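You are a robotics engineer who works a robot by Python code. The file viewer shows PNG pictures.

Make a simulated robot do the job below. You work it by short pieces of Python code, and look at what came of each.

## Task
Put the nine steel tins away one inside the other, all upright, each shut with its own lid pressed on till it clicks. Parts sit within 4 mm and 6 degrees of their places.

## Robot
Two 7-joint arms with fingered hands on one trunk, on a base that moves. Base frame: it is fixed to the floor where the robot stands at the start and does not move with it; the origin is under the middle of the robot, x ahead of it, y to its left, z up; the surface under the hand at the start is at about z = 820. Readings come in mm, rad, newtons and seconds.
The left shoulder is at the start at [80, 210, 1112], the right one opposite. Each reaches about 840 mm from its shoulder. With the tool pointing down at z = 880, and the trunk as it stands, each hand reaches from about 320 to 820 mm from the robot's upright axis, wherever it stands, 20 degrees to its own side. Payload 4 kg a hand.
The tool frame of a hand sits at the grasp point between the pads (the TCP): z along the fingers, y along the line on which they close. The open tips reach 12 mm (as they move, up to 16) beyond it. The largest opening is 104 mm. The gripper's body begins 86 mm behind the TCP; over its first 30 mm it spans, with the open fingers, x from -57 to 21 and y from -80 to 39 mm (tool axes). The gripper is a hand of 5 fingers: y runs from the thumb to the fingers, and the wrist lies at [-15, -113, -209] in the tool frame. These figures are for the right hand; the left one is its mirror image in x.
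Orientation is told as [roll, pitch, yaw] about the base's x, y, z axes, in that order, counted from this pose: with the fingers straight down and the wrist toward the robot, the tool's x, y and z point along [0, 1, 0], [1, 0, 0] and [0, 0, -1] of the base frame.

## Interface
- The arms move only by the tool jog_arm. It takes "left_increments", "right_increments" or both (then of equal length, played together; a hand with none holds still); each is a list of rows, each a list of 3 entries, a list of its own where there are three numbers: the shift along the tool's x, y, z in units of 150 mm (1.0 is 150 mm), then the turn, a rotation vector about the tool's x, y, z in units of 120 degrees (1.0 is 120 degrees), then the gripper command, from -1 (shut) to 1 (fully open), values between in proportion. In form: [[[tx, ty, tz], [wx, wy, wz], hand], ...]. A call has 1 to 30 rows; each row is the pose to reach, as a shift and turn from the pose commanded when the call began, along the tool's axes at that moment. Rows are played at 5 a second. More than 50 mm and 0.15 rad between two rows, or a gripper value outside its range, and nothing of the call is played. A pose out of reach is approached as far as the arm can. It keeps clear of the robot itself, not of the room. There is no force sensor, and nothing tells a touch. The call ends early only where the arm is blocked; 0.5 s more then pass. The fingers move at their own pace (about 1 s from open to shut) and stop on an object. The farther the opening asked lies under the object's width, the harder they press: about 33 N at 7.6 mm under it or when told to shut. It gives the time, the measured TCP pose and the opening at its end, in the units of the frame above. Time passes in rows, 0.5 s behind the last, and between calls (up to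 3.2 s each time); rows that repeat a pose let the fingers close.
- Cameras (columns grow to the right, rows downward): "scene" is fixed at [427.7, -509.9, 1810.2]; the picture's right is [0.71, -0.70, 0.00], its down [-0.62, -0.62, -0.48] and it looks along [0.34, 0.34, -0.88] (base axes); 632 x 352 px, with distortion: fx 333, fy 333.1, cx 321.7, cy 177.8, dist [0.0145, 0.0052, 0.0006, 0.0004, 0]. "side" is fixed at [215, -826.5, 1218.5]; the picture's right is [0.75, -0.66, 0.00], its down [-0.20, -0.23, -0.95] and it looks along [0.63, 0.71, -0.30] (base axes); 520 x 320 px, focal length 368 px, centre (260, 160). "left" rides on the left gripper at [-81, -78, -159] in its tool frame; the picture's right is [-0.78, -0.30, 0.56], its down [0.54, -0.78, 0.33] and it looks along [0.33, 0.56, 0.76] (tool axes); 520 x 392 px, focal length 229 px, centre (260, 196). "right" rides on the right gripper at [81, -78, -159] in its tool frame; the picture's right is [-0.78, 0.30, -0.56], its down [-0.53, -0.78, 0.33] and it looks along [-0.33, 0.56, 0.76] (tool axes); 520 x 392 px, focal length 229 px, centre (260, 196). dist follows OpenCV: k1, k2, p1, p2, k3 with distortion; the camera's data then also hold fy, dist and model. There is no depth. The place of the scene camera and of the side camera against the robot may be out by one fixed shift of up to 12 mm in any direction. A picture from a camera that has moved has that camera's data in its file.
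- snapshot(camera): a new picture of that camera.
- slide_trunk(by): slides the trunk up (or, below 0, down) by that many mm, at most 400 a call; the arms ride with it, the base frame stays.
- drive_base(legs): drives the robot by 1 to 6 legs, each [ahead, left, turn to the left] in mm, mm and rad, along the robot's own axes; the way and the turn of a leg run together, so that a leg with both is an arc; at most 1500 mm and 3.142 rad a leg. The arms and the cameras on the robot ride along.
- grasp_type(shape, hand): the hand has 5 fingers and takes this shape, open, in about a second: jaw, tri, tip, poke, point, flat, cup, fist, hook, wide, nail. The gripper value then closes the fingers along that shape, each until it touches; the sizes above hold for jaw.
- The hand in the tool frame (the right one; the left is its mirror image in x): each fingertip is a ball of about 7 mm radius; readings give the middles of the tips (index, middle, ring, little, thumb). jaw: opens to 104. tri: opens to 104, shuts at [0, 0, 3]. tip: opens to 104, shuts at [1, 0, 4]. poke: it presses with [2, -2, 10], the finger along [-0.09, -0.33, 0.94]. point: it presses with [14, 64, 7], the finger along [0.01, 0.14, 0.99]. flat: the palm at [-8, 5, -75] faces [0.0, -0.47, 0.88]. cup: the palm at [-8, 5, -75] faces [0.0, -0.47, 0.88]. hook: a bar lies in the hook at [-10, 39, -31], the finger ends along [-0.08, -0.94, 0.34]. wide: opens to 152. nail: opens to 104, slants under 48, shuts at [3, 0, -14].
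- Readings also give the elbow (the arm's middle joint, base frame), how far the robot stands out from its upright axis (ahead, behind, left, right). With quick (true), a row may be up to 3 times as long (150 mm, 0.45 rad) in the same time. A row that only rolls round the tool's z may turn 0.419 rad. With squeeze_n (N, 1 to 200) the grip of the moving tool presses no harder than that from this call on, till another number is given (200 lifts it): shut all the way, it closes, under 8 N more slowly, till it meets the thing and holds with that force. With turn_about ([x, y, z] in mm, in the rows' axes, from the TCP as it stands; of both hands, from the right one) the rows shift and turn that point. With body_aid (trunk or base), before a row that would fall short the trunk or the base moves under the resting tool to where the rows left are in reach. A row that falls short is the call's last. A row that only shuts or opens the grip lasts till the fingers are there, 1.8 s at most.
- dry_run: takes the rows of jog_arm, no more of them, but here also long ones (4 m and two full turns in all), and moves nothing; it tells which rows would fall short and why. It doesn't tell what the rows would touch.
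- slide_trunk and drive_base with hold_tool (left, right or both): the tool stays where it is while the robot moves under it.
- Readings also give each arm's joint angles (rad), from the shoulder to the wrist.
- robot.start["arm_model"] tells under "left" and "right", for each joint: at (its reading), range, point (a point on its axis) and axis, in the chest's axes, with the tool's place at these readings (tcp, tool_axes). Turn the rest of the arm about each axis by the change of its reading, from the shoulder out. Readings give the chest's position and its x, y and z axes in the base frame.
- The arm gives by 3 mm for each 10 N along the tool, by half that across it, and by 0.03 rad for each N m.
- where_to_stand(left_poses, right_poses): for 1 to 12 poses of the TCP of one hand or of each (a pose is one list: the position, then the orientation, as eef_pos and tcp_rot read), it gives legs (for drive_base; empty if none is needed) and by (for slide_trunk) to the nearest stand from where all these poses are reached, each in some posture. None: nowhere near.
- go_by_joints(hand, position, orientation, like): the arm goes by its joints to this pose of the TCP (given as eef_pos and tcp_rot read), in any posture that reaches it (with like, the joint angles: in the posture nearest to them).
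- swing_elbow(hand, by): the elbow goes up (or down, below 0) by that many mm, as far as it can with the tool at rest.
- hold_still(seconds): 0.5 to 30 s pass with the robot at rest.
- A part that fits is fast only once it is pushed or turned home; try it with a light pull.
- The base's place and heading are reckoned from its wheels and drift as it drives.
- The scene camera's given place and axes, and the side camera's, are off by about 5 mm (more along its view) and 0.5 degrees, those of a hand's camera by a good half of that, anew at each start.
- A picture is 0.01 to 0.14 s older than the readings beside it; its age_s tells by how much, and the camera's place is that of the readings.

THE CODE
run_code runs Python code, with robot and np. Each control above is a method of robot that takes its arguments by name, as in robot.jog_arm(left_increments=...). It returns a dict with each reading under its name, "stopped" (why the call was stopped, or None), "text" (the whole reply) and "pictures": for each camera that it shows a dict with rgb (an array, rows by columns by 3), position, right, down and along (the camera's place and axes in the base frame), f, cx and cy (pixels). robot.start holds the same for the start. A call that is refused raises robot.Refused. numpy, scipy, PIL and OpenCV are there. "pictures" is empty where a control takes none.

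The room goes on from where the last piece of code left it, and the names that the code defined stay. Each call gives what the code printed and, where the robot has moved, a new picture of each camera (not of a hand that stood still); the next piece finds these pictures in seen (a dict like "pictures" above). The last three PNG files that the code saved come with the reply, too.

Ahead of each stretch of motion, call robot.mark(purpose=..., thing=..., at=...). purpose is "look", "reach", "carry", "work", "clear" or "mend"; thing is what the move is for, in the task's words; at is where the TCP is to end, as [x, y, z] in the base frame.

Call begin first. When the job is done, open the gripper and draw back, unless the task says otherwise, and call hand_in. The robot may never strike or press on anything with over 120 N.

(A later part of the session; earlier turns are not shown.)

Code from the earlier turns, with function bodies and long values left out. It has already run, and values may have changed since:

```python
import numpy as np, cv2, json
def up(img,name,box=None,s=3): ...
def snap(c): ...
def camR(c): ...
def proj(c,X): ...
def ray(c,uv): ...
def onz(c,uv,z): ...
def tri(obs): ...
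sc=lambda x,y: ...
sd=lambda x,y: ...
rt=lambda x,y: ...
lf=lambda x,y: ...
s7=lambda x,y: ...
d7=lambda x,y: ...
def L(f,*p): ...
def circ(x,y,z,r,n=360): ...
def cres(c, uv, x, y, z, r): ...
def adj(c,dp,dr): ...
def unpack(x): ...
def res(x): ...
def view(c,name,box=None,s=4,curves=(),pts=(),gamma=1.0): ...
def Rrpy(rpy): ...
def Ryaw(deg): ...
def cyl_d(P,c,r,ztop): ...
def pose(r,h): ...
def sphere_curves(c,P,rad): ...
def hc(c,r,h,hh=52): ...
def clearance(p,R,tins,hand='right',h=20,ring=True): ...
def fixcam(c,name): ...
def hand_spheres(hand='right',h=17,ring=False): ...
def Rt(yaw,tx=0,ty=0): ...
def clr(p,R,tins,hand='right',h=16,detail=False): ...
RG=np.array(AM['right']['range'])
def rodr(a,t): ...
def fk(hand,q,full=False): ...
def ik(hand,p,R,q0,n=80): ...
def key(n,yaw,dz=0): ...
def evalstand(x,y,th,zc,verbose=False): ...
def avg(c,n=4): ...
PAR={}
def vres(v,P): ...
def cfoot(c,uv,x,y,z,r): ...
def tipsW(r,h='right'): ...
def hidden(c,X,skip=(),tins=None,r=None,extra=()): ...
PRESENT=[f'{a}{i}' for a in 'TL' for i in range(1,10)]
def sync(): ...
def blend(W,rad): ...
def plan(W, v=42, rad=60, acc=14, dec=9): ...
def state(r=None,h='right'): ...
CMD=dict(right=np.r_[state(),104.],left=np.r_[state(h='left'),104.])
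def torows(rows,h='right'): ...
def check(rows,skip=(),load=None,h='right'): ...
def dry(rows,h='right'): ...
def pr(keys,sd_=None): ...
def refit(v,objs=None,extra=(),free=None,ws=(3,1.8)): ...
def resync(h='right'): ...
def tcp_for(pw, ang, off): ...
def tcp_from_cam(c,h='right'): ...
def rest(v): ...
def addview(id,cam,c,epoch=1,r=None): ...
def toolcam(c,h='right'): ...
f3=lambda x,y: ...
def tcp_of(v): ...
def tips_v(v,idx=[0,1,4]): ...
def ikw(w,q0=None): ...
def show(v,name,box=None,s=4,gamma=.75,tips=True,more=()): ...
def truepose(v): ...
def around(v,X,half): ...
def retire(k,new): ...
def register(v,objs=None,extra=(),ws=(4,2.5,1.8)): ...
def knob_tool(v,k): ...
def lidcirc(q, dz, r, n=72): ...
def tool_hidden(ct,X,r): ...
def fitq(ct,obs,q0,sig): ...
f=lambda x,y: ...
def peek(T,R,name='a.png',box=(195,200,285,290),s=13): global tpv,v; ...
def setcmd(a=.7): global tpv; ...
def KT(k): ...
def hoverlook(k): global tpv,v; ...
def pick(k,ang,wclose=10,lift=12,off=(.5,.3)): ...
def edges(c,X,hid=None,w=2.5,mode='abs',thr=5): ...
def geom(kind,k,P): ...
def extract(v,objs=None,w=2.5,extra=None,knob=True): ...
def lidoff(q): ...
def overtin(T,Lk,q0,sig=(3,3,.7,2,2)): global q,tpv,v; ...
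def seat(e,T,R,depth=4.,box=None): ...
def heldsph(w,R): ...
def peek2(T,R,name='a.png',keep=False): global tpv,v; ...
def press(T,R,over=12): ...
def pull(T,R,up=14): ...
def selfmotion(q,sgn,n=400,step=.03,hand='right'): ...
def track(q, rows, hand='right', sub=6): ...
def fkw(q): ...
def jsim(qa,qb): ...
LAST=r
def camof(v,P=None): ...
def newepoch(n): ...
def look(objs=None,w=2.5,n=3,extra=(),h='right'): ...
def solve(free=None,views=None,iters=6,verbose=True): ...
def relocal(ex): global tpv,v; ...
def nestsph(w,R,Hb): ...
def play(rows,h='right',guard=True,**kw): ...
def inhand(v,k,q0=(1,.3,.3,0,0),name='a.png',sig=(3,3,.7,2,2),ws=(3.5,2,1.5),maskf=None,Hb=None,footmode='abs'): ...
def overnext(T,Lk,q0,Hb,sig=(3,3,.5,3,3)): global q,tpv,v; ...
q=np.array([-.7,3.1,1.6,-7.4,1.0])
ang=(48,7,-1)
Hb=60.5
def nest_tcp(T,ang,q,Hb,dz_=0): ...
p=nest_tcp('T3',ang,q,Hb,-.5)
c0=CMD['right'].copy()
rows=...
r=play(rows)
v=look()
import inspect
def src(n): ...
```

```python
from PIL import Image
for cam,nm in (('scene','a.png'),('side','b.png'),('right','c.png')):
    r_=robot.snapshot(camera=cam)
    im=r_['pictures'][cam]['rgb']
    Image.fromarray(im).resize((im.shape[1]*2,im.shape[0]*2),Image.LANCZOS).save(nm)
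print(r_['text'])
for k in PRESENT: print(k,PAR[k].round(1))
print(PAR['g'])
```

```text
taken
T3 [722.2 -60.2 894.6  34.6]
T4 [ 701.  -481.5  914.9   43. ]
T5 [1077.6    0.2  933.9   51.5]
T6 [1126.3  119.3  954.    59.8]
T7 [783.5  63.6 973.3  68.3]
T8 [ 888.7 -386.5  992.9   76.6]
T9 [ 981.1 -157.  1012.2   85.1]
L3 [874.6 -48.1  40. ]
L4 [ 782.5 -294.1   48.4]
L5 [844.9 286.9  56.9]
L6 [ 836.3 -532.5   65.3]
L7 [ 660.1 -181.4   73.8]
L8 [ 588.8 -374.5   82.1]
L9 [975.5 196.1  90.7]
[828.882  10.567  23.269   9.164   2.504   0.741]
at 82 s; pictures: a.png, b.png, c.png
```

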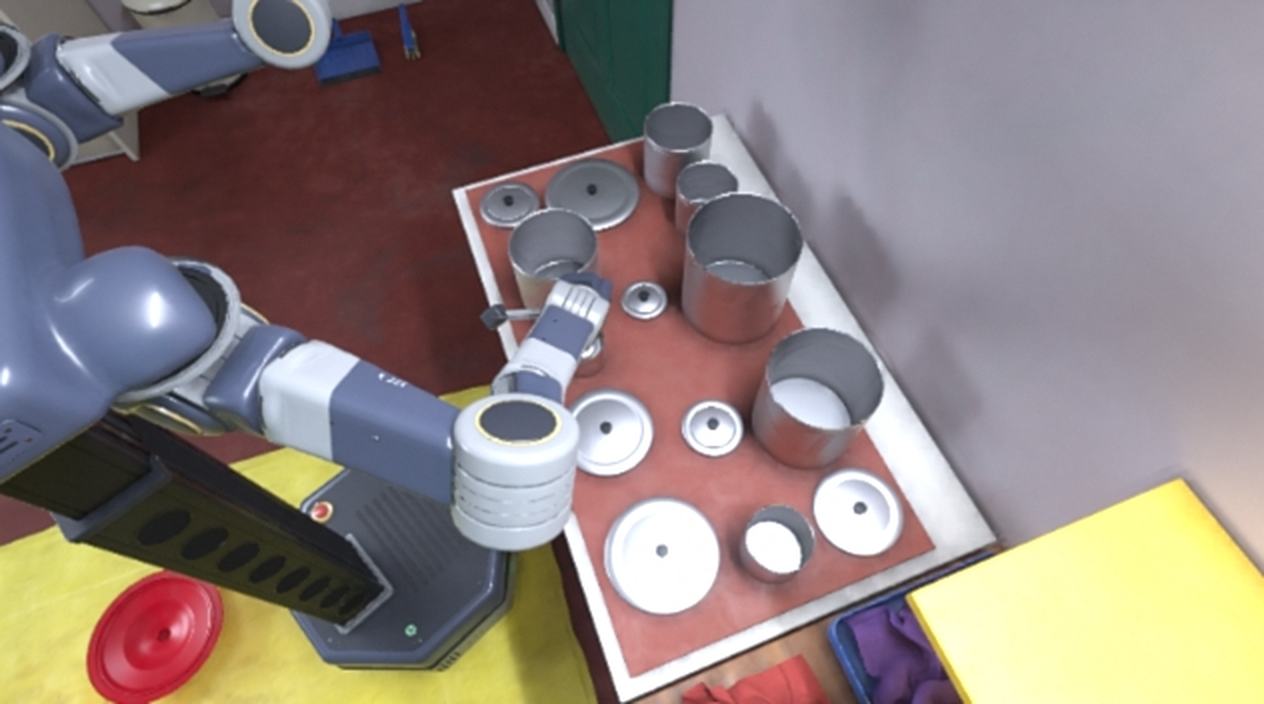

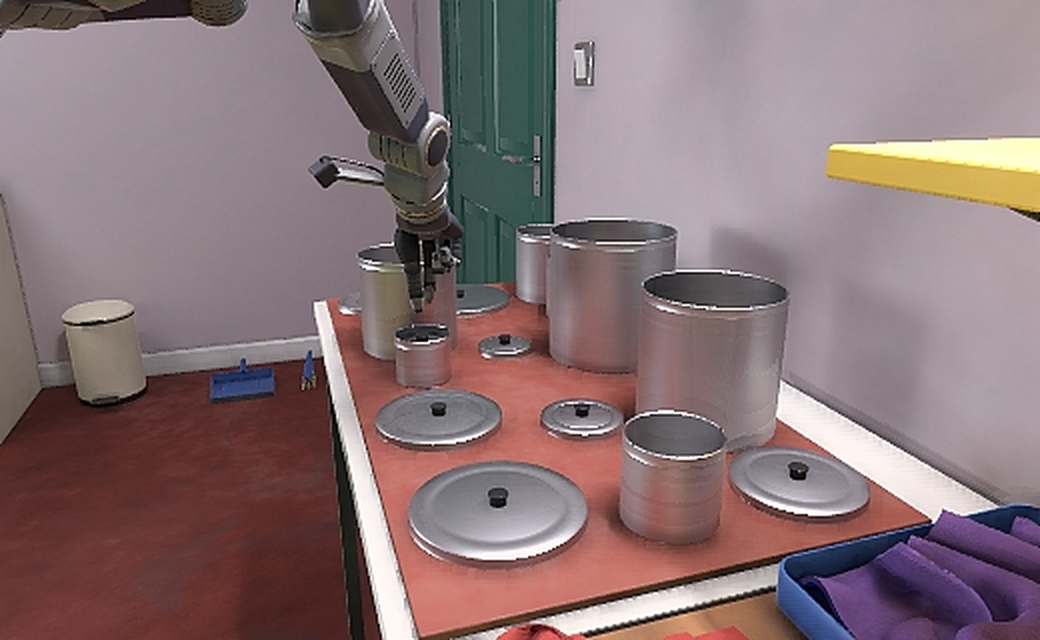

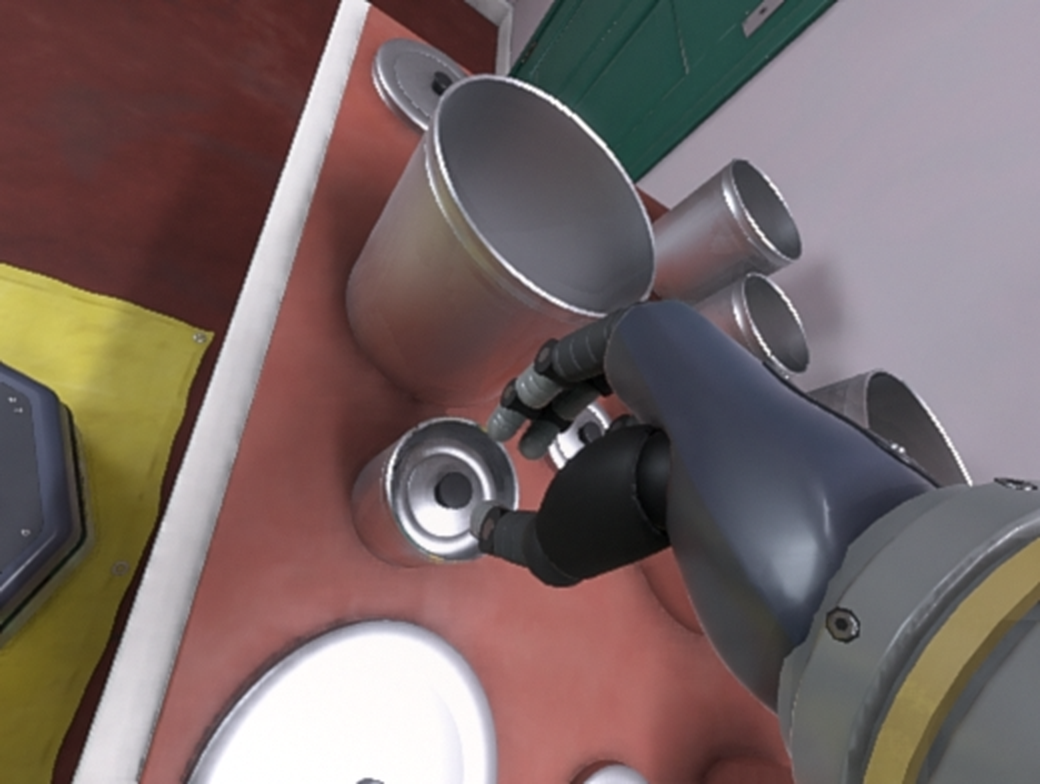

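```python
np.set_printoptions(suppress=True,linewidth=200,precision=2)
am=robot.start['arm_model']['right']
print(am)
print(LAST['text'])
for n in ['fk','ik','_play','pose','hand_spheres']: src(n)
```

```text
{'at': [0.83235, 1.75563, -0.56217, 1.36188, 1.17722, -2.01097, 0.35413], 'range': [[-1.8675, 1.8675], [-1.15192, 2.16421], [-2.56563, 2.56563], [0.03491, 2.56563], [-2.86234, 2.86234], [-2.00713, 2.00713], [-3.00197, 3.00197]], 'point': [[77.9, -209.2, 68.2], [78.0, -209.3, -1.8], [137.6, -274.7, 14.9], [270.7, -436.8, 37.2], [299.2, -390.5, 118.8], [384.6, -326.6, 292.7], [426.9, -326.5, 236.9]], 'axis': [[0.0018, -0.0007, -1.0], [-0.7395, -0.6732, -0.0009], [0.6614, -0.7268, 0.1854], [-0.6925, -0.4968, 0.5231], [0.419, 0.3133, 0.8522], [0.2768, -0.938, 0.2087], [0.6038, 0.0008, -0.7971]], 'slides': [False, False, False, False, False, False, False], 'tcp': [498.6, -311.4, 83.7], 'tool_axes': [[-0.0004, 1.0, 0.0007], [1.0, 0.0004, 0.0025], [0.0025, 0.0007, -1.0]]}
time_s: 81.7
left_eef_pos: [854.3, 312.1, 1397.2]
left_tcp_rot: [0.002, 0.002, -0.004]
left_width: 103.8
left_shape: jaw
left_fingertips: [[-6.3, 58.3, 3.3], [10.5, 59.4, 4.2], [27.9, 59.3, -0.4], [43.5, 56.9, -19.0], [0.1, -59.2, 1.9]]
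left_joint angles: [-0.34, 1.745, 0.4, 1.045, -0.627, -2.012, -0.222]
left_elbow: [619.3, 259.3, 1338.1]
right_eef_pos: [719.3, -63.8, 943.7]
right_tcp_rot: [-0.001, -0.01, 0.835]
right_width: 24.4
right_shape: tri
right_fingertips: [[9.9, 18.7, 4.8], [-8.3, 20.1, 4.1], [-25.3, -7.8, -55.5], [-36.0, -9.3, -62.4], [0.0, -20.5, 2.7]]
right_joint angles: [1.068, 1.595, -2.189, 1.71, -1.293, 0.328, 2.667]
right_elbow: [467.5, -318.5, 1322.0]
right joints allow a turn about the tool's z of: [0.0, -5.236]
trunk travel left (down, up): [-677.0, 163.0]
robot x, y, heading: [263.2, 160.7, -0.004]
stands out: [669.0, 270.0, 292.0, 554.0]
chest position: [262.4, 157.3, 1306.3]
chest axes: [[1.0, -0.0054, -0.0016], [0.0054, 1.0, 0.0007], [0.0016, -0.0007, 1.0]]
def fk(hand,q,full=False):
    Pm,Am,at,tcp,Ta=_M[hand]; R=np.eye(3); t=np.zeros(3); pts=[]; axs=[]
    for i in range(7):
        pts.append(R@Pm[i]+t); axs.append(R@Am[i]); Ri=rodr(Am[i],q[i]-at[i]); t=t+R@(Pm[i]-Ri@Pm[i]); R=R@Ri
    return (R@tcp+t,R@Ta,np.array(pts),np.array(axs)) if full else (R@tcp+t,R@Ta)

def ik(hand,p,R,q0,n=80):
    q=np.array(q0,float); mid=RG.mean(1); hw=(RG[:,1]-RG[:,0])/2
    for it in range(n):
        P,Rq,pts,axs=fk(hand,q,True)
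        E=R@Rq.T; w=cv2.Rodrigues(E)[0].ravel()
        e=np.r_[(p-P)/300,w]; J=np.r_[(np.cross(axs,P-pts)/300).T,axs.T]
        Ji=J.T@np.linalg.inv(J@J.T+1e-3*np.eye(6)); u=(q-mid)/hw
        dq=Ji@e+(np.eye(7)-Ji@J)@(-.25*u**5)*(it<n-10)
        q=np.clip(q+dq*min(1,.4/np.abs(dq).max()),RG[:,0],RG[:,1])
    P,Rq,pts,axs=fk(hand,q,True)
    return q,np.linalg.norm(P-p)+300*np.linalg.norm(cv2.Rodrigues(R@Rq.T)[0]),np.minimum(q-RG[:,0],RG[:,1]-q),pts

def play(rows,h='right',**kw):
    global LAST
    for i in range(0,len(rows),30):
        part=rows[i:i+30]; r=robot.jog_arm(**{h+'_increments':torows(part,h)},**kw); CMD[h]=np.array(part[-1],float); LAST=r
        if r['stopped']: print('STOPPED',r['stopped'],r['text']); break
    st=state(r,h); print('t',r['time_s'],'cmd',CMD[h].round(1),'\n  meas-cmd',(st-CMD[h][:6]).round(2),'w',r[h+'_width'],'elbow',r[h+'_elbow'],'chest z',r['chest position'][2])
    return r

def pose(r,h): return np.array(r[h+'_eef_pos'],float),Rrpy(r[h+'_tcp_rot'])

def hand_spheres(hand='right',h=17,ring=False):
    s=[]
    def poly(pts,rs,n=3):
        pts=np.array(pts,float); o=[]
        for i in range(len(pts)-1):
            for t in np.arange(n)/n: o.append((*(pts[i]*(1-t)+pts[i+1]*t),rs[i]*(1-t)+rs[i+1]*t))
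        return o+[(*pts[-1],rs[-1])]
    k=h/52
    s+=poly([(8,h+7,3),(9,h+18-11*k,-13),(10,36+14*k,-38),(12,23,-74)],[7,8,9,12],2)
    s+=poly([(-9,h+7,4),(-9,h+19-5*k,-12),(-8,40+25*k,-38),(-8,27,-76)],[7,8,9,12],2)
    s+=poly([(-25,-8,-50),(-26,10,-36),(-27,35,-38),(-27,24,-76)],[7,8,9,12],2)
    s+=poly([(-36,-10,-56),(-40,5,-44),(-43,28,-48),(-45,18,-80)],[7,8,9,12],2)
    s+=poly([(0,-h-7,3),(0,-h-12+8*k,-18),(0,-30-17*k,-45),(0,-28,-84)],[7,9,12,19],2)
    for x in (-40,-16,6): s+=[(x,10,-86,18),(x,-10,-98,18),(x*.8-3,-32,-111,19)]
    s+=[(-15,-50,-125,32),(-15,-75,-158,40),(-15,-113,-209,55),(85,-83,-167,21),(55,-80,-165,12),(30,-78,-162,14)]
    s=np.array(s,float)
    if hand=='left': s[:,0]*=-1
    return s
at 82 s; pictures: none, as the robot has not moved
```

```python
q_now=np.array(LAST['right_joint angles'])
def sm(q,step=12):
    for sgn in (-1,1):
        o=selfmotion(q,sgn,260)
        ok=np.all((o[:,:7]>RG[:,0])&(o[:,:7]<RG[:,1]),1); n=np.argmin(ok) if not ok.all() else len(o)
        print('sgn',sgn,'n ok',n); print(o[:n+1:step].round(2))
sm(q_now)
```

```text
sgn -1 n ok 171
[[   1.07    1.6    -2.19    1.71   -1.29    0.33    2.67  467.98 -323.5  1323.1 ]
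 [   1.16    1.45   -2.05    1.71   -1.51    0.49    2.74  442.   -333.71 1277.32]
 [   1.23    1.27   -1.89    1.71   -1.67    0.69    2.73  415.26 -331.21 1221.14]
 [   1.29    1.07   -1.73    1.71   -1.82    0.89    2.68  393.31 -312.56 1163.49]
 [   1.31    0.87   -1.57    1.71   -1.95    1.08    2.61  378.79 -279.15 1110.75]
 [   1.28    0.68   -1.38    1.71   -2.08    1.26    2.52  372.7  -235.62 1068.17]
 [   1.19    0.52   -1.16    1.71   -2.21    1.4     2.42  373.97 -190.24 1039.26]
 [   1.04    0.4    -0.91    1.71   -2.31    1.5     2.34  379.22 -151.85 1023.29]
 [   0.84    0.33   -0.64    1.71   -2.4     1.57    2.27  385.37 -122.62 1015.51]
 [   0.63    0.3    -0.37    1.71   -2.46    1.62    2.21  391.42  -99.7  1011.9 ]
 [   0.41    0.28   -0.1     1.71   -2.52    1.66    2.16  397.44  -80.04 1010.51]
 [   0.18    0.28    0.17    1.71   -2.58    1.69    2.11  403.9   -61.37 1010.7 ]
 [  -0.04    0.3     0.44    1.71   -2.65    1.73    2.05  411.48  -41.75 1012.52]
 [  -0.24    0.35    0.7     1.71   -2.73    1.76    1.98  421.32  -19.11 1016.86]
 [  -0.43    0.42    0.96    1.71   -2.84    1.8     1.88  435.2     8.68 1025.86]]
sgn 1 n ok 90
[[   1.07    1.6    -2.19    1.71   -1.29    0.33    2.67  467.98 -323.5  1323.1 ]
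 [   1.      1.68   -2.29    1.71   -1.04    0.22    2.5   486.25 -310.47 1351.27]
 [   0.95    1.73   -2.36    1.71   -0.77    0.17    2.29  497.17 -300.57 1366.64]
 [   0.92    1.76   -2.4     1.71   -0.5     0.14    2.06  504.44 -293.12 1376.27]
 [   0.89    1.79   -2.44    1.71   -0.23    0.13    1.82  510.07 -286.88 1383.4 ]
 [   0.87    1.81   -2.47    1.71    0.03    0.13    1.58  515.07 -280.97 1389.49]
 [   0.84    1.83   -2.5     1.71    0.3     0.13    1.34  520.11 -274.68 1395.39]
 [   0.81    1.85   -2.54    1.71    0.56    0.15    1.1   525.88 -267.05 1401.83]]
at 82 s; pictures: none, as the robot has not moved
```

```python
setcmd()
print(CMD['right'])
def trial(W,show_=True,**kw):
    rows=plan([CMD['right']]+W,**kw); o=track(q_now,rows)
    print(check(rows)); 
    if show_: print(o[::2].round(2))
    print(o[-1].round(2)); d=robot.dry_run(right_increments=torows(rows[:30])); print(d['text'][:300]); return rows,d
pL=tcp_for(KT('L3'),(-10,0,0),[.5,.3,13])
rows,d=trial([[760,-80,960,40,0,0,26],[850,-70,940,0,0,0,26],[*pL[:2],900,-10,0,0,26],[*pL,-10,0,0,26]])
print(d.keys())
pL2=tcp_for(KT('L3'),(45,0,-10),[.5,.3,13])
rows,d=trial([[780,-75,945,46,0,-5,26],[*pL2[:2],915,45,0,-10,26],[*pL2,45,0,-10,26]])
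```

```text
[719.51 -63.74 944.64  48.     0.     0.    26.  ]
13 rows; hand clearance (np.float64(10.1), 'T9', (-43, 28, -48)) at row 11
[[ 725.44  -66.07  946.82   46.8     1.05    1.61   -2.18    1.69   -1.28    0.34    2.68 1326.58]
 [ 759.16  -74.7   953.85   37.78    0.95    1.69   -2.25    1.63   -1.31    0.25    2.94 1353.75]
 [ 796.37  -75.77  951.7    23.75    0.51    1.93   -2.75    1.57   -1.14   -0.13    3.43 1427.96]
 [ 828.26  -71.62  943.36    9.69    0.2     1.94   -3.05    1.5    -0.68   -0.21    3.49 1431.17]
 [ 859.18  -61.45  924.06   -3.78   -0.05    1.85   -3.27    1.36   -0.33   -0.17    3.61 1405.68]
 [ 873.57  -49.12  882.04   -9.74   -0.19    1.69   -3.4     1.21   -0.15   -0.13    3.7  1357.67]
 [ 874.19  -48.56  865.15  -10.     -0.2     1.63   -3.41    1.16   -0.13   -0.13    3.71 1341.  ]]
[ 874.19  -48.56  865.15  -10.     -0.2     1.63   -3.41    1.16   -0.13   -0.13    3.71 1341.  ]
right hand would fall short: row 8, 9, 10, 11, 12, 13 (row 8: joint 5, 7 at its end (1 is at the shoulder); short by 12.0 mm and 0.087 rad; another posture of the arm reaches the last pose; with body_aid the robot looks for a place from which the rows are in reach)
right fingertips at the last pose,
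dict_keys(['stopped', 'text', 'right hand would fall short', 'right fingertips at the last pose, as now bent (base frame)', 'pictures'])
9 rows; hand clearance (np.float64(17.0), 'T7', (10, 40, -38)) at row 2
[[ 726.25  -64.98  944.67   47.78    1.05    1.6    -2.18    1.69   -1.29    0.34    2.67 1324.3 ]
 [ 776.43  -68.99  941.37   46.36    0.93    1.59   -2.17    1.55   -1.31    0.33    2.71 1321.6 ]
 [ 846.75  -54.99  920.65   45.28    0.73    1.51   -2.16    1.28   -1.32    0.33    2.72 1297.67]
 [ 872.12  -47.39  881.91   45.01    0.64    1.39   -2.14    1.1    -1.32    0.32    2.64 1259.99]
 [ 873.12  -47.09  865.04   45.      0.63    1.34   -2.13    1.05   -1.31    0.31    2.6  1244.9 ]]
[ 873.12  -47.09  865.04   45.      0.63    1.34   -2.13    1.05   -1.31    0.31    2.6  1244.9 ]
every row is in reach
right fingertips at the last pose, as now bent (base frame): [[881.0, -27.0, 860.0], [894.0, -39.0, 863.0], [879.0, -62.0, 925.0], [884.0, -71.0, 933.0], [859.0, -62.0, 862.0]]
at 82 s; pictures: scene, side
```

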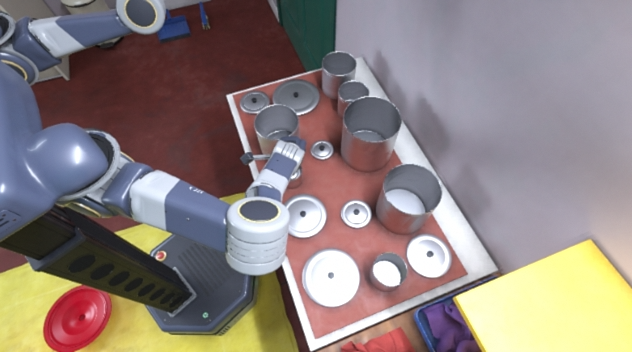

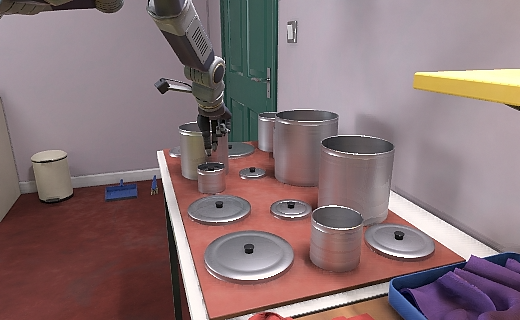

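```python
tins=[k for k in PRESENT if k[0]=='T']
def family(w,seed,lo=1000,hi=1400):
    q,e,m,el=ikw(w,seed); q=ik('right',np.array(LAST['chest axes'])@(np.array(w[:3])-LAST['chest position']),np.array(LAST['chest axes'])@Rt(*w[3:6]),q,30)[0]
    o=np.r_[selfmotion(q,-1,140)[::-1],selfmotion(q,1,140)]
    ok=np.all((o[:,:7]>RG[:,0]+.05)&(o[:,:7]<RG[:,1]-.05),1)
    return o[ok]
for w in ([850,-70,1000,-10,0,0],[850,-70,940,-10,0,0],[800,-110,960,-10,0,0],[760,-120,1000,-10,0,0]):
    F=family(w,[.6,.9,-1.2,1.4,.8,-.9,.3]); print(w)
    for f in F[::16]:
        J=jsim(q_now,f[:7]); print(f.round(2),'| minz',J[:,2].min().round(),'maxtilt',J[:,3].max().round(),'clr',J[:,4].min(),'dev',np.abs(J[:,:2]-np.linspace(J[0,:2],J[-1,:2],21)).max().round())
```

```text
[850, -70, 1000, -10, 0, 0]
[  -0.76    1.28    1.61    1.52   -0.87   -1.01   -0.73  535.28  159.01 1218.6 ] | minz 943.0 maxtilt nan clr 25.8 dev 268.0
[  -0.73    1.04    1.34    1.52   -0.7    -1.18   -0.54  517.32  132.22 1147.2 ] | minz 943.0 maxtilt nan clr 23.5 dev 267.0
[  -0.63    0.83    1.04    1.52   -0.52   -1.31   -0.35  503.04   86.49 1093.69] | minz 943.0 maxtilt nan clr 16.7 dev 261.0
[  -0.45    0.68    0.7     1.52   -0.36   -1.39   -0.17  493.71   35.28 1061.55] | minz 943.0 maxtilt nan clr 9.6 dev 248.0
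[  -0.22    0.6     0.35    1.52   -0.21   -1.43   -0.01  488.48  -12.97 1046.14] | minz 943.0 maxtilt nan clr 5.2 dev 227.0
[   0.03    0.58   -0.01    1.52   -0.08   -1.45    0.13  486.    -58.06 1041.81] | minz 943.0 maxtilt nan clr 1.4 dev 200.0
[   0.28    0.6    -0.37    1.52    0.05   -1.46    0.27  485.69 -103.26 1046.55] | minz 943.0 maxtilt nan clr -5.0 dev 170.0
[   0.51    0.69   -0.72    1.52    0.2    -1.44    0.43  487.95 -151.79 1062.49] | minz 943.0 maxtilt nan clr -2.4 dev 165.0
[   0.69    0.83   -1.05    1.52    0.37   -1.38    0.61  494.14 -203.21 1095.2 ] | minz 943.0 maxtilt nan clr 2.5 dev 156.0
[   0.78    1.03   -1.33    1.52    0.55   -1.29    0.81  504.68 -246.58 1144.99] | minz 943.0 maxtilt nan clr 3.9 dev 143.0
[   0.81    1.27   -1.6     1.52    0.73   -1.15    1.01  520.62 -275.19 1215.37] | minz 943.0 maxtilt nan clr -2.0 dev 126.0
[   0.77    1.52   -1.86    1.52    0.9    -0.96    1.21  539.23 -276.71 1293.27] | minz 943.0 maxtilt nan clr 4.2 dev 105.0
[   0.67    1.74   -2.12    1.52    1.04   -0.76    1.39  557.43 -250.01 1365.7 ] | minz 943.0 maxtilt nan clr 1.6 dev 79.0
[   0.52    1.92   -2.42    1.52    1.15   -0.55    1.57  572.41 -201.6  1421.76] | minz 943.0 maxtilt nan clr -5.4 dev 49.0
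[850, -70, 940, -10, 0, 0]
[  -0.74    1.23    1.76    1.43   -0.79   -0.85   -0.81  537.13  152.91 1208.61] | minz 940.0 maxtilt nan clr 5.0 dev 258.0
[  -0.75    0.99    1.49    1.43   -0.65   -1.01   -0.59  509.24  132.6  1138.92] | minz 940.0 maxtilt nan clr -0.2 dev 263.0
[  -0.69    0.77    1.18    1.43   -0.49   -1.13   -0.37  486.61   90.58 1084.49] | minz 940.0 maxtilt nan clr -4.3 dev 261.0
[  -0.53    0.61    0.84    1.43   -0.35   -1.21   -0.18  472.02   41.3  1051.19] | minz 940.0 maxtilt nan clr -0.4 dev 253.0
[  -0.31    0.52    0.48    1.43   -0.23   -1.25   -0.03  464.26   -4.05 1035.04] | minz 940.0 maxtilt nan clr 1.8 dev 235.0
[  -0.05    0.48    0.11    1.43   -0.12   -1.27    0.1   460.72  -44.47 1029.25] | minz 940.0 maxtilt nan clr 0.9 dev 210.0
[   0.21    0.49   -0.26    1.43   -0.02   -1.28    0.23  459.99  -83.64 1030.6 ] | minz 940.0 maxtilt nan clr -5.5 dev 181.0
[   0.45    0.55   -0.62    1.43    0.1    -1.28    0.37  462.24 -125.87 1039.84] | minz 940.0 maxtilt nan clr -7.2 dev 171.0
[   0.65    0.67   -0.98    1.43    0.23   -1.25    0.54  469.29 -173.82 1061.8 ] | minz 940.0 maxtilt nan clr -6.3 dev 160.0
[   0.77    0.84   -1.28    1.43    0.39   -1.19    0.73  482.73 -220.08 1099.97] | minz 940.0 maxtilt nan clr -10.0 dev 145.0
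[   0.81    1.07   -1.57    1.43    0.56   -1.08    0.96  505.05 -257.76 1160.14] | minz 940.0 maxtilt nan clr -6.0 dev 126.0
[   0.77    1.31   -1.84    1.43    0.72   -0.94    1.19  532.79 -270.99 1232.17] | minz 940.0 maxtilt nan clr -3.5 dev 105.0
[   0.68    1.53   -2.11    1.43    0.84   -0.77    1.42  561.21 -255.3  1303.6 ] | minz 940.0 maxtilt nan clr -3.3 dev 79.0
[   0.53    1.72   -2.39    1.43    0.93   -0.58    1.66  585.56 -214.78 1362.57] | minz 940.0 maxtilt nan clr -11.6 dev 54.0
[800, -110, 960, -10, 0, 0]
[  -0.76    1.08    1.64    1.66   -0.6    -1.1    -0.87  518.31  144.78 1164.55] | minz 943.0 maxtilt nan clr 25.8 dev 282.0
[  -0.74    0.82    1.39    1.66   -0.46   -1.23   -0.62  486.56  108.52 1097.23] | minz 943.0 maxtilt nan clr 23.2 dev 283.0
[  -0.63    0.6     1.09    1.66   -0.31   -1.32   -0.4   461.15   57.13 1052.08] | minz 943.0 maxtilt nan clr 16.2 dev 277.0
[  -0.42    0.46    0.74    1.66   -0.19   -1.36   -0.23  444.97    8.72 1029.42] | minz 943.0 maxtilt nan clr 8.8 dev 264.0
[  -0.15    0.39    0.38    1.66   -0.1    -1.38   -0.09  435.43  -30.37 1020.17] | minz 943.0 maxtilt nan clr 2.8 dev 242.0
[   0.13    0.37    0.02    1.66   -0.02   -1.39    0.02  429.29  -64.1  1017.56] | minz 943.0 maxtilt nan clr 0.3 dev 214.0
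[   0.41    0.39   -0.34    1.66    0.06   -1.39    0.12  424.96  -97.79 1019.6 ] | minz 943.0 maxtilt nan clr -6.3 dev 183.0
[   0.68    0.45   -0.7     1.66    0.15   -1.37    0.25  422.21 -136.92 1027.83] | minz 943.0 maxtilt nan clr -4.1 dev 170.0
[   0.9     0.58   -1.05    1.66    0.27   -1.34    0.42  422.65 -186.62 1048.4 ] | minz 943.0 maxtilt nan clr 1.6 dev 158.0
[   1.02    0.78   -1.33    1.66    0.41   -1.27    0.63  429.69 -239.91 1087.25] | minz 943.0 maxtilt nan clr -0.6 dev 142.0
[   1.06    1.03   -1.59    1.66    0.56   -1.15    0.87  447.33 -287.54 1151.1 ] | minz 943.0 maxtilt nan clr -2.3 dev 124.0
[   1.02    1.3    -1.83    1.66    0.68   -0.99    1.12  474.17 -310.36 1228.9 ] | minz 943.0 maxtilt nan clr 2.5 dev 105.0
[   0.92    1.55   -2.06    1.66    0.77   -0.81    1.37  505.83 -302.73 1307.21] | minz 943.0 maxtilt nan clr 3.0 dev 82.0
[   0.78    1.76   -2.3     1.66    0.8    -0.63    1.64  536.59 -268.68 1372.86] | minz 943.0 maxtilt nan clr -1.9 dev 61.0
[760, -120, 1000, -10, 0, 0]
[  -0.79    0.95    1.48    1.86   -0.53   -1.35   -0.8   497.18  133.68 1128.5 ] | minz 943.0 maxtilt nan clr 25.8 dev 297.0
[  -0.72    0.69    1.24    1.86   -0.37   -1.46   -0.56  468.64   83.77 1069.38] | minz 943.0 maxtilt nan clr 21.3 dev 293.0
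[  -0.54    0.51    0.93    1.86   -0.23   -1.52   -0.35  447.22   29.81 1035.87] | minz 943.0 maxtilt nan clr 14.3 dev 281.0
[  -0.28    0.4     0.58    1.86   -0.12   -1.55   -0.2   433.78  -13.94 1021.37] | minz 943.0 maxtilt nan clr 7.1 dev 262.0
[   0.      0.35    0.23    1.86   -0.03   -1.56   -0.09  425.05  -48.62 1016.05] | minz 943.0 maxtilt nan clr 2.3 dev 237.0
[   0.3     0.35   -0.12    1.86    0.04   -1.56    0.01  418.45  -80.01 1015.46] | minz 943.0 maxtilt nan clr -0.8 dev 208.0
[   0.59    0.38   -0.48    1.86    0.12   -1.55    0.12  412.71 -113.57 1019.13] | minz 943.0 maxtilt nan clr -7.0 dev 176.0
[   0.86    0.47   -0.83    1.86    0.22   -1.53    0.26  407.54 -155.43 1030.11] | minz 943.0 maxtilt nan clr -3.3 dev 167.0
[   1.07    0.63   -1.15    1.86    0.35   -1.47    0.45  404.58 -210.42 1056.89] | minz 943.0 maxtilt nan clr 3.0 dev 154.0
[   1.17    0.85   -1.4     1.86    0.5    -1.37    0.66  407.91 -266.6  1104.68] | minz 943.0 maxtilt nan clr 1.7 dev 140.0
[   1.19    1.13   -1.62    1.86    0.64   -1.22    0.91  421.19 -312.7  1177.95] | minz 943.0 maxtilt nan clr 0.1 dev 124.0
[   1.14    1.42   -1.82    1.86    0.75   -1.04    1.15  443.81 -331.34 1263.24] | minz 943.0 maxtilt nan clr 7.6 dev 105.0
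[   1.04    1.68   -2.04    1.86    0.82   -0.84    1.4   472.1  -318.86 1346.31] | minz 943.0 maxtilt nan clr 7.2 dev 83.0
[   0.9     1.9    -2.26    1.86    0.82   -0.64    1.66  500.63 -281.34 1413.62] | minz 943.0 maxtilt nan clr 8.1 dev 63.0
[   0.72    2.05   -2.5     1.86    0.73   -0.49    1.96  524.25 -232.95 1457.87] | minz 943.0 maxtilt nan clr 6.3 dev 64.0
at 82 s; pictures: none, as the robot has not moved
```

```python
res=[]
for p1 in (-20,-28,-35):
  for y1 in (48,):
    for z1 in (960,990):
        W=[[790,-45,z1,y1,p1,0,26],[850,-85,z1,12,p1,0,26],[872,-55,930,-10,-3,0,26],[*pL[:2],895,-10,0,0,26],[*pL,-10,0,0,26]]
        rows=plan([CMD['right']]+W,rad=50); o=track(q_now,rows)
        t_=robot.dry_run(right_increments=torows(rows[:30]))['text'][:90]
        print(p1,y1,z1,check(rows),o[-1,4:].round(2),'max j2',o[:,5].max().round(2),'max j7',o[:,10].max().round(2),t_)
```

```text
-20 48 960 16 rows; hand clearance (np.float64(10.1), 'T9', (-43, 28, -48)) at row 13 [   0.      1.65   -3.1     1.16    0.74   -0.2     2.53 1348.52] max j2 1.84 max j7 2.66 every row is in reach
right fingertips at the last pose, as now bent (base frame): [[895.0
-20 48 990 16 rows; hand clearance (np.float64(10.1), 'T9', (-43, 28, -48)) at row 13 [  -0.03    1.65   -3.15    1.16    0.67   -0.19    2.65 1348.7 ] max j2 1.88 max j7 2.74 every row is in reach
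right fingertips at the last pose, as now bent (base frame): [[895.0
-28 48 960 17 rows; hand clearance (np.float64(10.1), 'T9', (-43, 28, -48)) at row 14 [   0.22    1.6    -2.74    1.16    0.91   -0.38    1.99 1332.17] max j2 1.76 max j7 2.63 every row is in reach
right fingertips at the last pose, as now bent (base frame): [[895.0
-28 48 990 17 rows; hand clearance (np.float64(10.1), 'T9', (-43, 28, -48)) at row 14 [   0.16    1.62   -2.84    1.16    0.9    -0.33    2.1  1339.32] max j2 1.79 max j7 2.63 every row is in reach
right fingertips at the last pose, as now bent (base frame): [[895.0
-35 48 960 19 rows; hand clearance (np.float64(10.1), 'T9', (-43, 28, -48)) at row 16 [   0.41    1.48   -2.41    1.16    0.85   -0.55    1.67 1292.63] max j2 1.62 max j7 2.63 every row is in reach
right fingertips at the last pose, as now bent (base frame): [[895.0
-35 48 990 19 rows; hand clearance (np.float64(10.1), 'T9', (-43, 28, -48)) at row 16 [   0.36    1.52   -2.5     1.16    0.88   -0.5     1.76 1306.37] max j2 1.67 max j7 2.63 every row is in reach
right fingertips at the last pose, as now bent (base frame): [[895.0
at 82 s; pictures: scene, side
```

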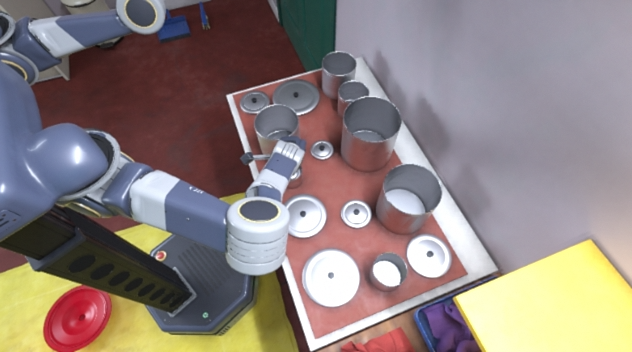

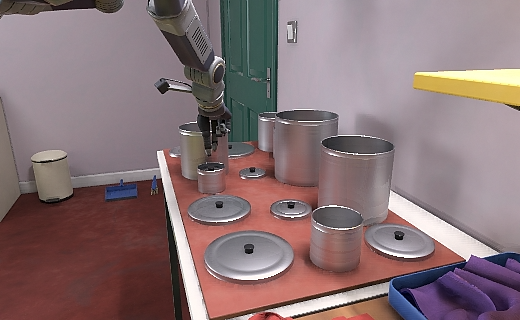

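```python
def mk(x):
    return [[x[0],x[1],x[2],x[3],x[4],x[5],26],[x[6],x[7],x[8],x[9],x[10],x[11],26],[870,-55,925,-10,-2,0,26],[*pL[:2],895,-10,0,0,26],[*pL,-10,0,0,26]]
x0=np.array([790,-45,960,48,-35,0,850,-85,960,12,-35,0.])
rows=plan([CMD['right']]+mk(x0),rad=50); print(track(q_now,rows).round(2))
```

```text
[[ 722.1   -63.05  945.2    48.      1.08    1.58   -2.16    1.7    -1.27    0.35    2.63 1317.07]
 [ 729.33  -61.13  946.78   48.      1.13    1.51   -2.12    1.68   -1.25    0.36    2.53 1295.66]
 [ 741.21  -57.97  949.37   48.      1.21    1.38   -2.04    1.65   -1.2     0.39    2.35 1256.53]
 [ 756.4   -54.61  952.52   47.57    1.28    1.22   -1.94    1.6    -1.14    0.44    2.15 1208.05]
 [ 773.34  -52.81  955.58   45.82    1.33    1.07   -1.85    1.54   -1.09    0.48    1.98 1165.11]
 [ 791.9   -54.04  958.18   41.86    1.36    0.95   -1.79    1.5    -1.06    0.47    1.87 1132.76]
 [ 809.22  -59.14  959.69   35.61    1.38    0.88   -1.78    1.5    -1.07    0.37    1.86 1117.38]
 [ 822.52  -66.6   959.93   28.47    1.36    0.93   -1.85    1.52   -1.1     0.17    1.97 1128.16]
 [ 833.88  -72.83  958.85   21.35    1.24    1.12   -2.02    1.55   -0.98   -0.16    2.12 1180.7 ]
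 [ 843.75  -76.03  956.12   14.64    1.09    1.27   -2.15    1.58   -0.69   -0.4     2.09 1226.08]
 [ 851.59  -75.92  951.81    8.7     0.96    1.37   -2.21    1.58   -0.4    -0.55    2.04 1256.26]
 [ 857.34  -72.98  946.34    3.69    0.84    1.45   -2.25    1.57   -0.12   -0.63    1.99 1281.86]
 [ 861.37  -67.94  940.03   -0.49    0.72    1.53   -2.28    1.53    0.15   -0.65    1.94 1305.13]
 [ 865.14  -62.29  932.54   -4.45    0.6     1.59   -2.32    1.46    0.44   -0.63    1.88 1323.73]
 [ 868.97  -56.52  922.91   -8.08    0.5     1.62   -2.37    1.37    0.72   -0.6     1.77 1333.9 ]
 [ 872.79  -50.72  904.15  -10.      0.44    1.59   -2.4     1.27    0.9    -0.58    1.67 1325.9 ]
 [ 874.01  -48.85  882.93  -10.      0.41    1.54   -2.41    1.21    0.89   -0.56    1.67 1308.92]
 [ 874.19  -48.57  869.89  -10.      0.41    1.5    -2.41    1.18    0.87   -0.55    1.68 1298.1 ]
 [ 874.19  -48.56  865.15  -10.      0.4     1.49   -2.42    1.16    0.86   -0.54    1.68 1294.12]]
at 82 s; pictures: none, as the robot has not moved
```

```python
import time
def mk(x):
    return [[x[0],x[1],x[2],x[3],x[4],x[5],26],[x[6],x[7],x[8],x[9],x[10],x[11],26],[872,-53,915,-10,0,0,26],[*pL[:2],890,-10,0,0,26],[*pL,-10,0,0,26]]
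def cost(x):
    rows=plan([CMD['right']]+mk(x),rad=50); o=track(q_now,rows,sub=3)
    c=min(clr(w[:3],Rt(*w[3:6]),tins,h=13) for w in rows[:-3])
    q_=o[:,4:11]; marg=np.minimum(q_-RG[:,0],RG[:,1]-q_).min()
    return max(o[-1,-1],1100)+12*len(rows)+30*max(0,20-c)+2000*max(0,.25-marg)+(600 if q_[-1,5]>0 else 0)+200*max(0,np.abs(np.diff(q_,axis=0)).max()-.35),o,c
rng=np.random.default_rng(0); t0=time.time()
mu=np.array([790,-55,965,55,-35,0,845,-80,965,25,-25,0.]); sd=np.array([25,20,20,8,7,8,20,20,20,12,8,8.])
for it in range(12):
    X=mu+sd*rng.standard_normal((24,12)); X[:,4]=X[:,4].clip(-42,0); X[:,10]=X[:,10].clip(-42,10)
    C=np.array([cost(x)[0] for x in X]); b=X[np.argsort(C)[:6]]; mu=b.mean(0); sd=.6*sd+.4*(b.std(0)+.5)
    if time.time()-t0>50: break
c_,o,cl=cost(mu); print(it,mu.round(),c_,cl); print(o.round(2))
```

```text
11 [827. -56. 932.  41. -41.  -2. 783. -61. 956. -10. -39. -15.] 1648.1347100088992 10.4
[[ 722.97  -63.48  944.22   47.76    1.08    1.58   -2.17    1.7    -1.28    0.34    2.63 1317.01]
 [ 732.63  -62.76  943.05   47.1     1.12    1.51   -2.13    1.67   -1.26    0.34    2.55 1295.3 ]
 [ 748.51  -61.58  941.13   46.01    1.19    1.37   -2.06    1.63   -1.22    0.35    2.38 1254.45]
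 [ 767.58  -60.15  938.82   44.7     1.27    1.19   -1.95    1.56   -1.17    0.39    2.17 1200.71]
 [ 786.32  -58.76  936.64   43.17    1.32    1.01   -1.85    1.49   -1.12    0.44    1.95 1149.43]
 [ 801.35  -57.73  935.67   39.75    1.37    0.86   -1.77    1.45   -1.09    0.44    1.79 1111.  ]
 [ 809.84  -57.27  936.36   34.31    1.43    0.74   -1.77    1.47   -1.11    0.35    1.7  1085.61]
 [ 811.65  -57.37  938.44   27.7     1.5     0.68   -1.84    1.53   -1.16    0.18    1.7  1075.11]
 [ 808.73  -57.85  941.35   20.7     1.48    0.77   -2.01    1.61   -1.14   -0.14    1.77 1093.89]
 [ 803.28  -58.52  944.6    13.63    1.42    0.82   -2.11    1.68   -0.97   -0.45    1.66 1107.87]
 [ 798.69  -59.11  947.25    6.56    1.37    0.79   -2.13    1.73   -0.84   -0.68    1.52 1100.69]
 [ 797.79  -59.36  948.19   -0.25    1.3     0.73   -2.08    1.75   -0.73   -0.87    1.39 1087.58]
 [ 802.92  -59.04  946.27   -5.88    1.18    0.68   -1.95    1.74   -0.58   -1.02    1.26 1076.55]
 [ 814.54  -58.09  941.2    -8.97    1.04    0.69   -1.78    1.7    -0.38   -1.09    1.16 1075.51]
 [ 829.46  -56.78  934.41   -9.76    0.93    0.74   -1.65    1.63   -0.16   -1.11    1.09 1084.33]
 [ 845.07  -55.28  926.67   -9.85    0.84    0.81   -1.54    1.53    0.06   -1.1     1.01 1097.16]
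 [ 860.02  -53.58  917.7    -9.93    0.75    0.87   -1.46    1.4     0.27   -1.08    0.94 1110.07]
 [ 872.28  -51.29  905.33  -10.      0.68    0.92   -1.41    1.27    0.42   -1.05    0.87 1118.81]
 [ 874.03  -48.91  883.55  -10.      0.66    0.89   -1.42    1.21    0.4    -1.      0.88 1113.21]
 [ 874.19  -48.58  870.07  -10.      0.65    0.87   -1.42    1.18    0.38   -0.96    0.89 1109.46]
 [ 874.19  -48.56  865.15  -10.      0.64    0.87   -1.43    1.16    0.38   -0.95    0.89 1108.13]]
at 82 s; pictures: none, as the robot has not moved
```

```python
for yw in (-30,-20,-15,-10,-5,0,10):
    p=tcp_for(KT('L3'),(yw,0,0),[.5,.3,1.4]); print(yw,[clr(p+[0,0,dz_],Rt(yw),tins,h=13,detail=True)[:2] for dz_ in (0,)], min(clr(p+[0,0,dz_],Rt(yw),tins,h=13) for dz_ in range(0,120,10)))
W=[[812,-68,955,42,-41,0,26],[805,-75,962,-8,-39,-12,26],[868,-52,925,-10,0,0,26],[*pL[:2],895,-10,0,0,26],[*pL,-10,0,0,26]]
rows=plan([CMD['right']]+W,rad=50); o=track(q_now,rows)
print(np.c_[o,[clr(w[:3],Rt(*w[3:6]),tins,h=13) for w in rows]].round(2)); dry(rows)
```

```text
-30 [[(np.float64(2.8), 'T7', (-15, -75, -158)), (np.float64(9.8), 'T9', (-8, 46, -38))]] 2.8
-20 [[(np.float64(9.5), 'T7', (-15, -75, -158)), (np.float64(11.8), 'T9', (-8, 46, -38))]] 9.5
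-15 [[(np.float64(12.5), 'T9', (-27, 35, -38)), (np.float64(13.9), 'T7', (-15, -75, -158))]] 12.5
-10 [[(np.float64(10.1), 'T9', (-43, 28, -48)), (np.float64(18.7), 'T7', (-15, -75, -158))]] 10.1
-5 [[(np.float64(8.0), 'T9', (-43, 28, -48)), (np.float64(24.0), 'T7', (-15, -75, -158))]] 8.0
0 [[(np.float64(6.3), 'T9', (-43, 28, -48)), (np.float64(26.3), 'T7', (85, -83, -167))]] 6.3
10 [[(np.float64(4.7), 'T9', (-43, 28, -48)), (np.float64(26.3), 'T7', (85, -83, -167))]] 4.7
[[ 722.46  -63.87  944.97   47.81    1.08    1.58   -2.16    1.7    -1.28    0.35    2.63 1316.97   24.  ]
 [ 730.71  -64.25  945.89   47.27    1.14    1.51   -2.12    1.68   -1.25    0.35    2.53 1295.27   24.8 ]
 [ 744.27  -64.88  947.41   46.39    1.22    1.38   -2.04    1.64   -1.2     0.38    2.36 1255.45   26.5 ]
 [ 760.59  -65.63  949.24   45.33    1.3     1.21   -1.94    1.58   -1.14    0.43    2.15 1205.06   28.9 ]
 [ 776.57  -66.46  951.13   43.63    1.36    1.05   -1.85    1.53   -1.09    0.48    1.96 1159.64   31.5 ]
 [ 790.83  -67.49  953.12   40.19    1.41    0.91   -1.79    1.5    -1.06    0.47    1.82 1123.9    35.9 ]
 [ 801.23  -68.65  955.02   34.77    1.47    0.81   -1.78    1.51   -1.07    0.39    1.75 1099.28   40.7 ]
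 [ 806.83  -69.82  956.61   28.14    1.52    0.75   -1.84    1.57   -1.12    0.22    1.75 1088.88   44.6 ]
 [ 808.68  -70.91  957.89   21.09    1.5     0.83   -1.98    1.63   -1.13   -0.08    1.83 1106.5    47.3 ]
 [ 808.26  -71.86  958.82   13.98    1.4     0.92   -2.09    1.69   -0.93   -0.41    1.75 1129.37   49.2 ]
 [ 808.79  -72.29  958.91    6.92    1.33    0.91   -2.11    1.73   -0.77   -0.65    1.61 1128.09   51.2 ]
 [ 811.85  -71.75  957.49    0.22    1.23    0.88   -2.06    1.75   -0.62   -0.85    1.49 1120.05   49.  ]
 [ 818.52  -69.78  953.88   -5.22    1.11    0.86   -1.96    1.73   -0.44   -0.99    1.39 1115.08   39.9 ]
 [ 828.45  -66.39  948.2    -8.2     1.      0.89   -1.84    1.68   -0.23   -1.06    1.31 1119.19   33.9 ]
 [ 839.59  -62.37  941.62   -9.1     0.91    0.94   -1.75    1.61   -0.     -1.07    1.23 1129.67   31.8 ]
 [ 851.07  -58.14  934.02   -9.46    0.83    0.99   -1.67    1.52    0.22   -1.06    1.14 1141.39   31.3 ]
 [ 862.46  -53.85  924.31   -9.79    0.75    1.03   -1.61    1.4     0.42   -1.04    1.05 1151.01   20.1 ]
 [ 871.94  -49.82  905.3   -10.      0.69    1.04   -1.58    1.27    0.52   -1.      0.99 1151.61   11.3 ]
 [ 873.9   -48.73  883.45  -10.      0.67    1.01   -1.59    1.21    0.49   -0.95    1.01 1143.8    10.3 ]
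 [ 874.18  -48.57  870.05  -10.      0.65    0.99   -1.6     1.18    0.48   -0.92    1.01 1139.     10.1 ]
 [ 874.19  -48.56  865.15  -10.      0.65    0.98   -1.6     1.16    0.47   -0.91    1.01 1137.26   10.1 ]]
every row is in reach
right fingertips at the last pose, as now bent (base frame): [[895.0, -42.0, 861.0], [893.0, -60.0, 861.0], [863.0, -72.0, 921.0], [859.0, -82.0, 928.0], [854.0, -44.0, 862.0]]
at 82 s; pictures: scene, side
```

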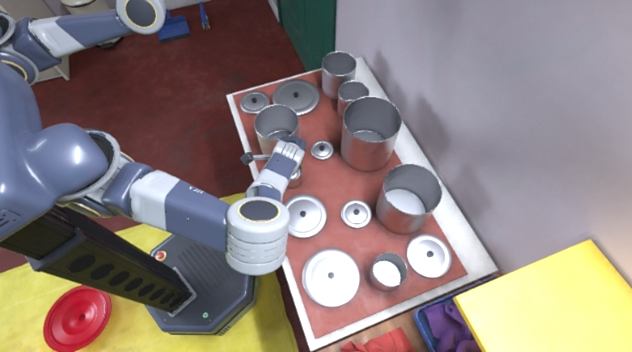

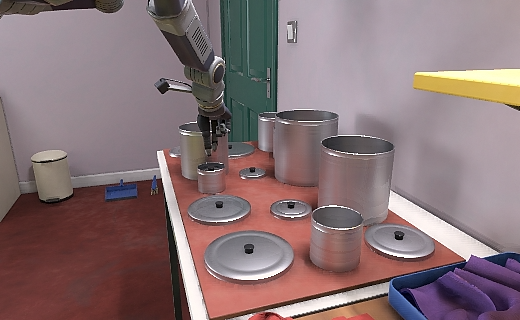

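```python
ang=(-14,0,0); pL=tcp_for(KT('L3'),ang,[.5,.3,13])
W=[[812,-68,955,42,-41,0,26],[805,-75,962,-10,-39,-12,26],[866,-52,928,-14,0,0,26],[*pL[:2],895,*ang,26],[*pL,*ang,26]]
rows=plan([CMD['right']]+W,rad=50,dec=7); print(check(rows))
robot.mark(purpose='reach',thing='lid 3 (counted from the smallest)',at=pL.round().tolist())
r=play(rows); hoverlook('L3')
```

```text
22 rows; hand clearance (np.float64(12.2), 'T9', (-43, 28, -48)) at row 20
t 86.4 cmd [874.2 -48.5 865.2 -14.    0.    0.   26. ] 
  meas-cmd [ 1.14  0.24  0.45 -0.32 -0.17  0.4 ] w 24.8 elbow [521.4, -211.6, 1123.0] chest z 1303.0
  q [0.641, 0.937, -1.543, 1.176, 0.396, -0.97, 1.072]
view px 0.26073913954997346 {'rimT5': 41, 'rimoT5': 9, 'rimT9': 63, 'lidL9': 14}
L3 [874.6 -48.1  40. ] true-cmd [ 0.3  0.3  0.5 -0.2 -0.3  0.2] knob in tool [ 0.1  0.1 13.5]
at 86 s; pictures: scene, right, side, b.png, a.png
```

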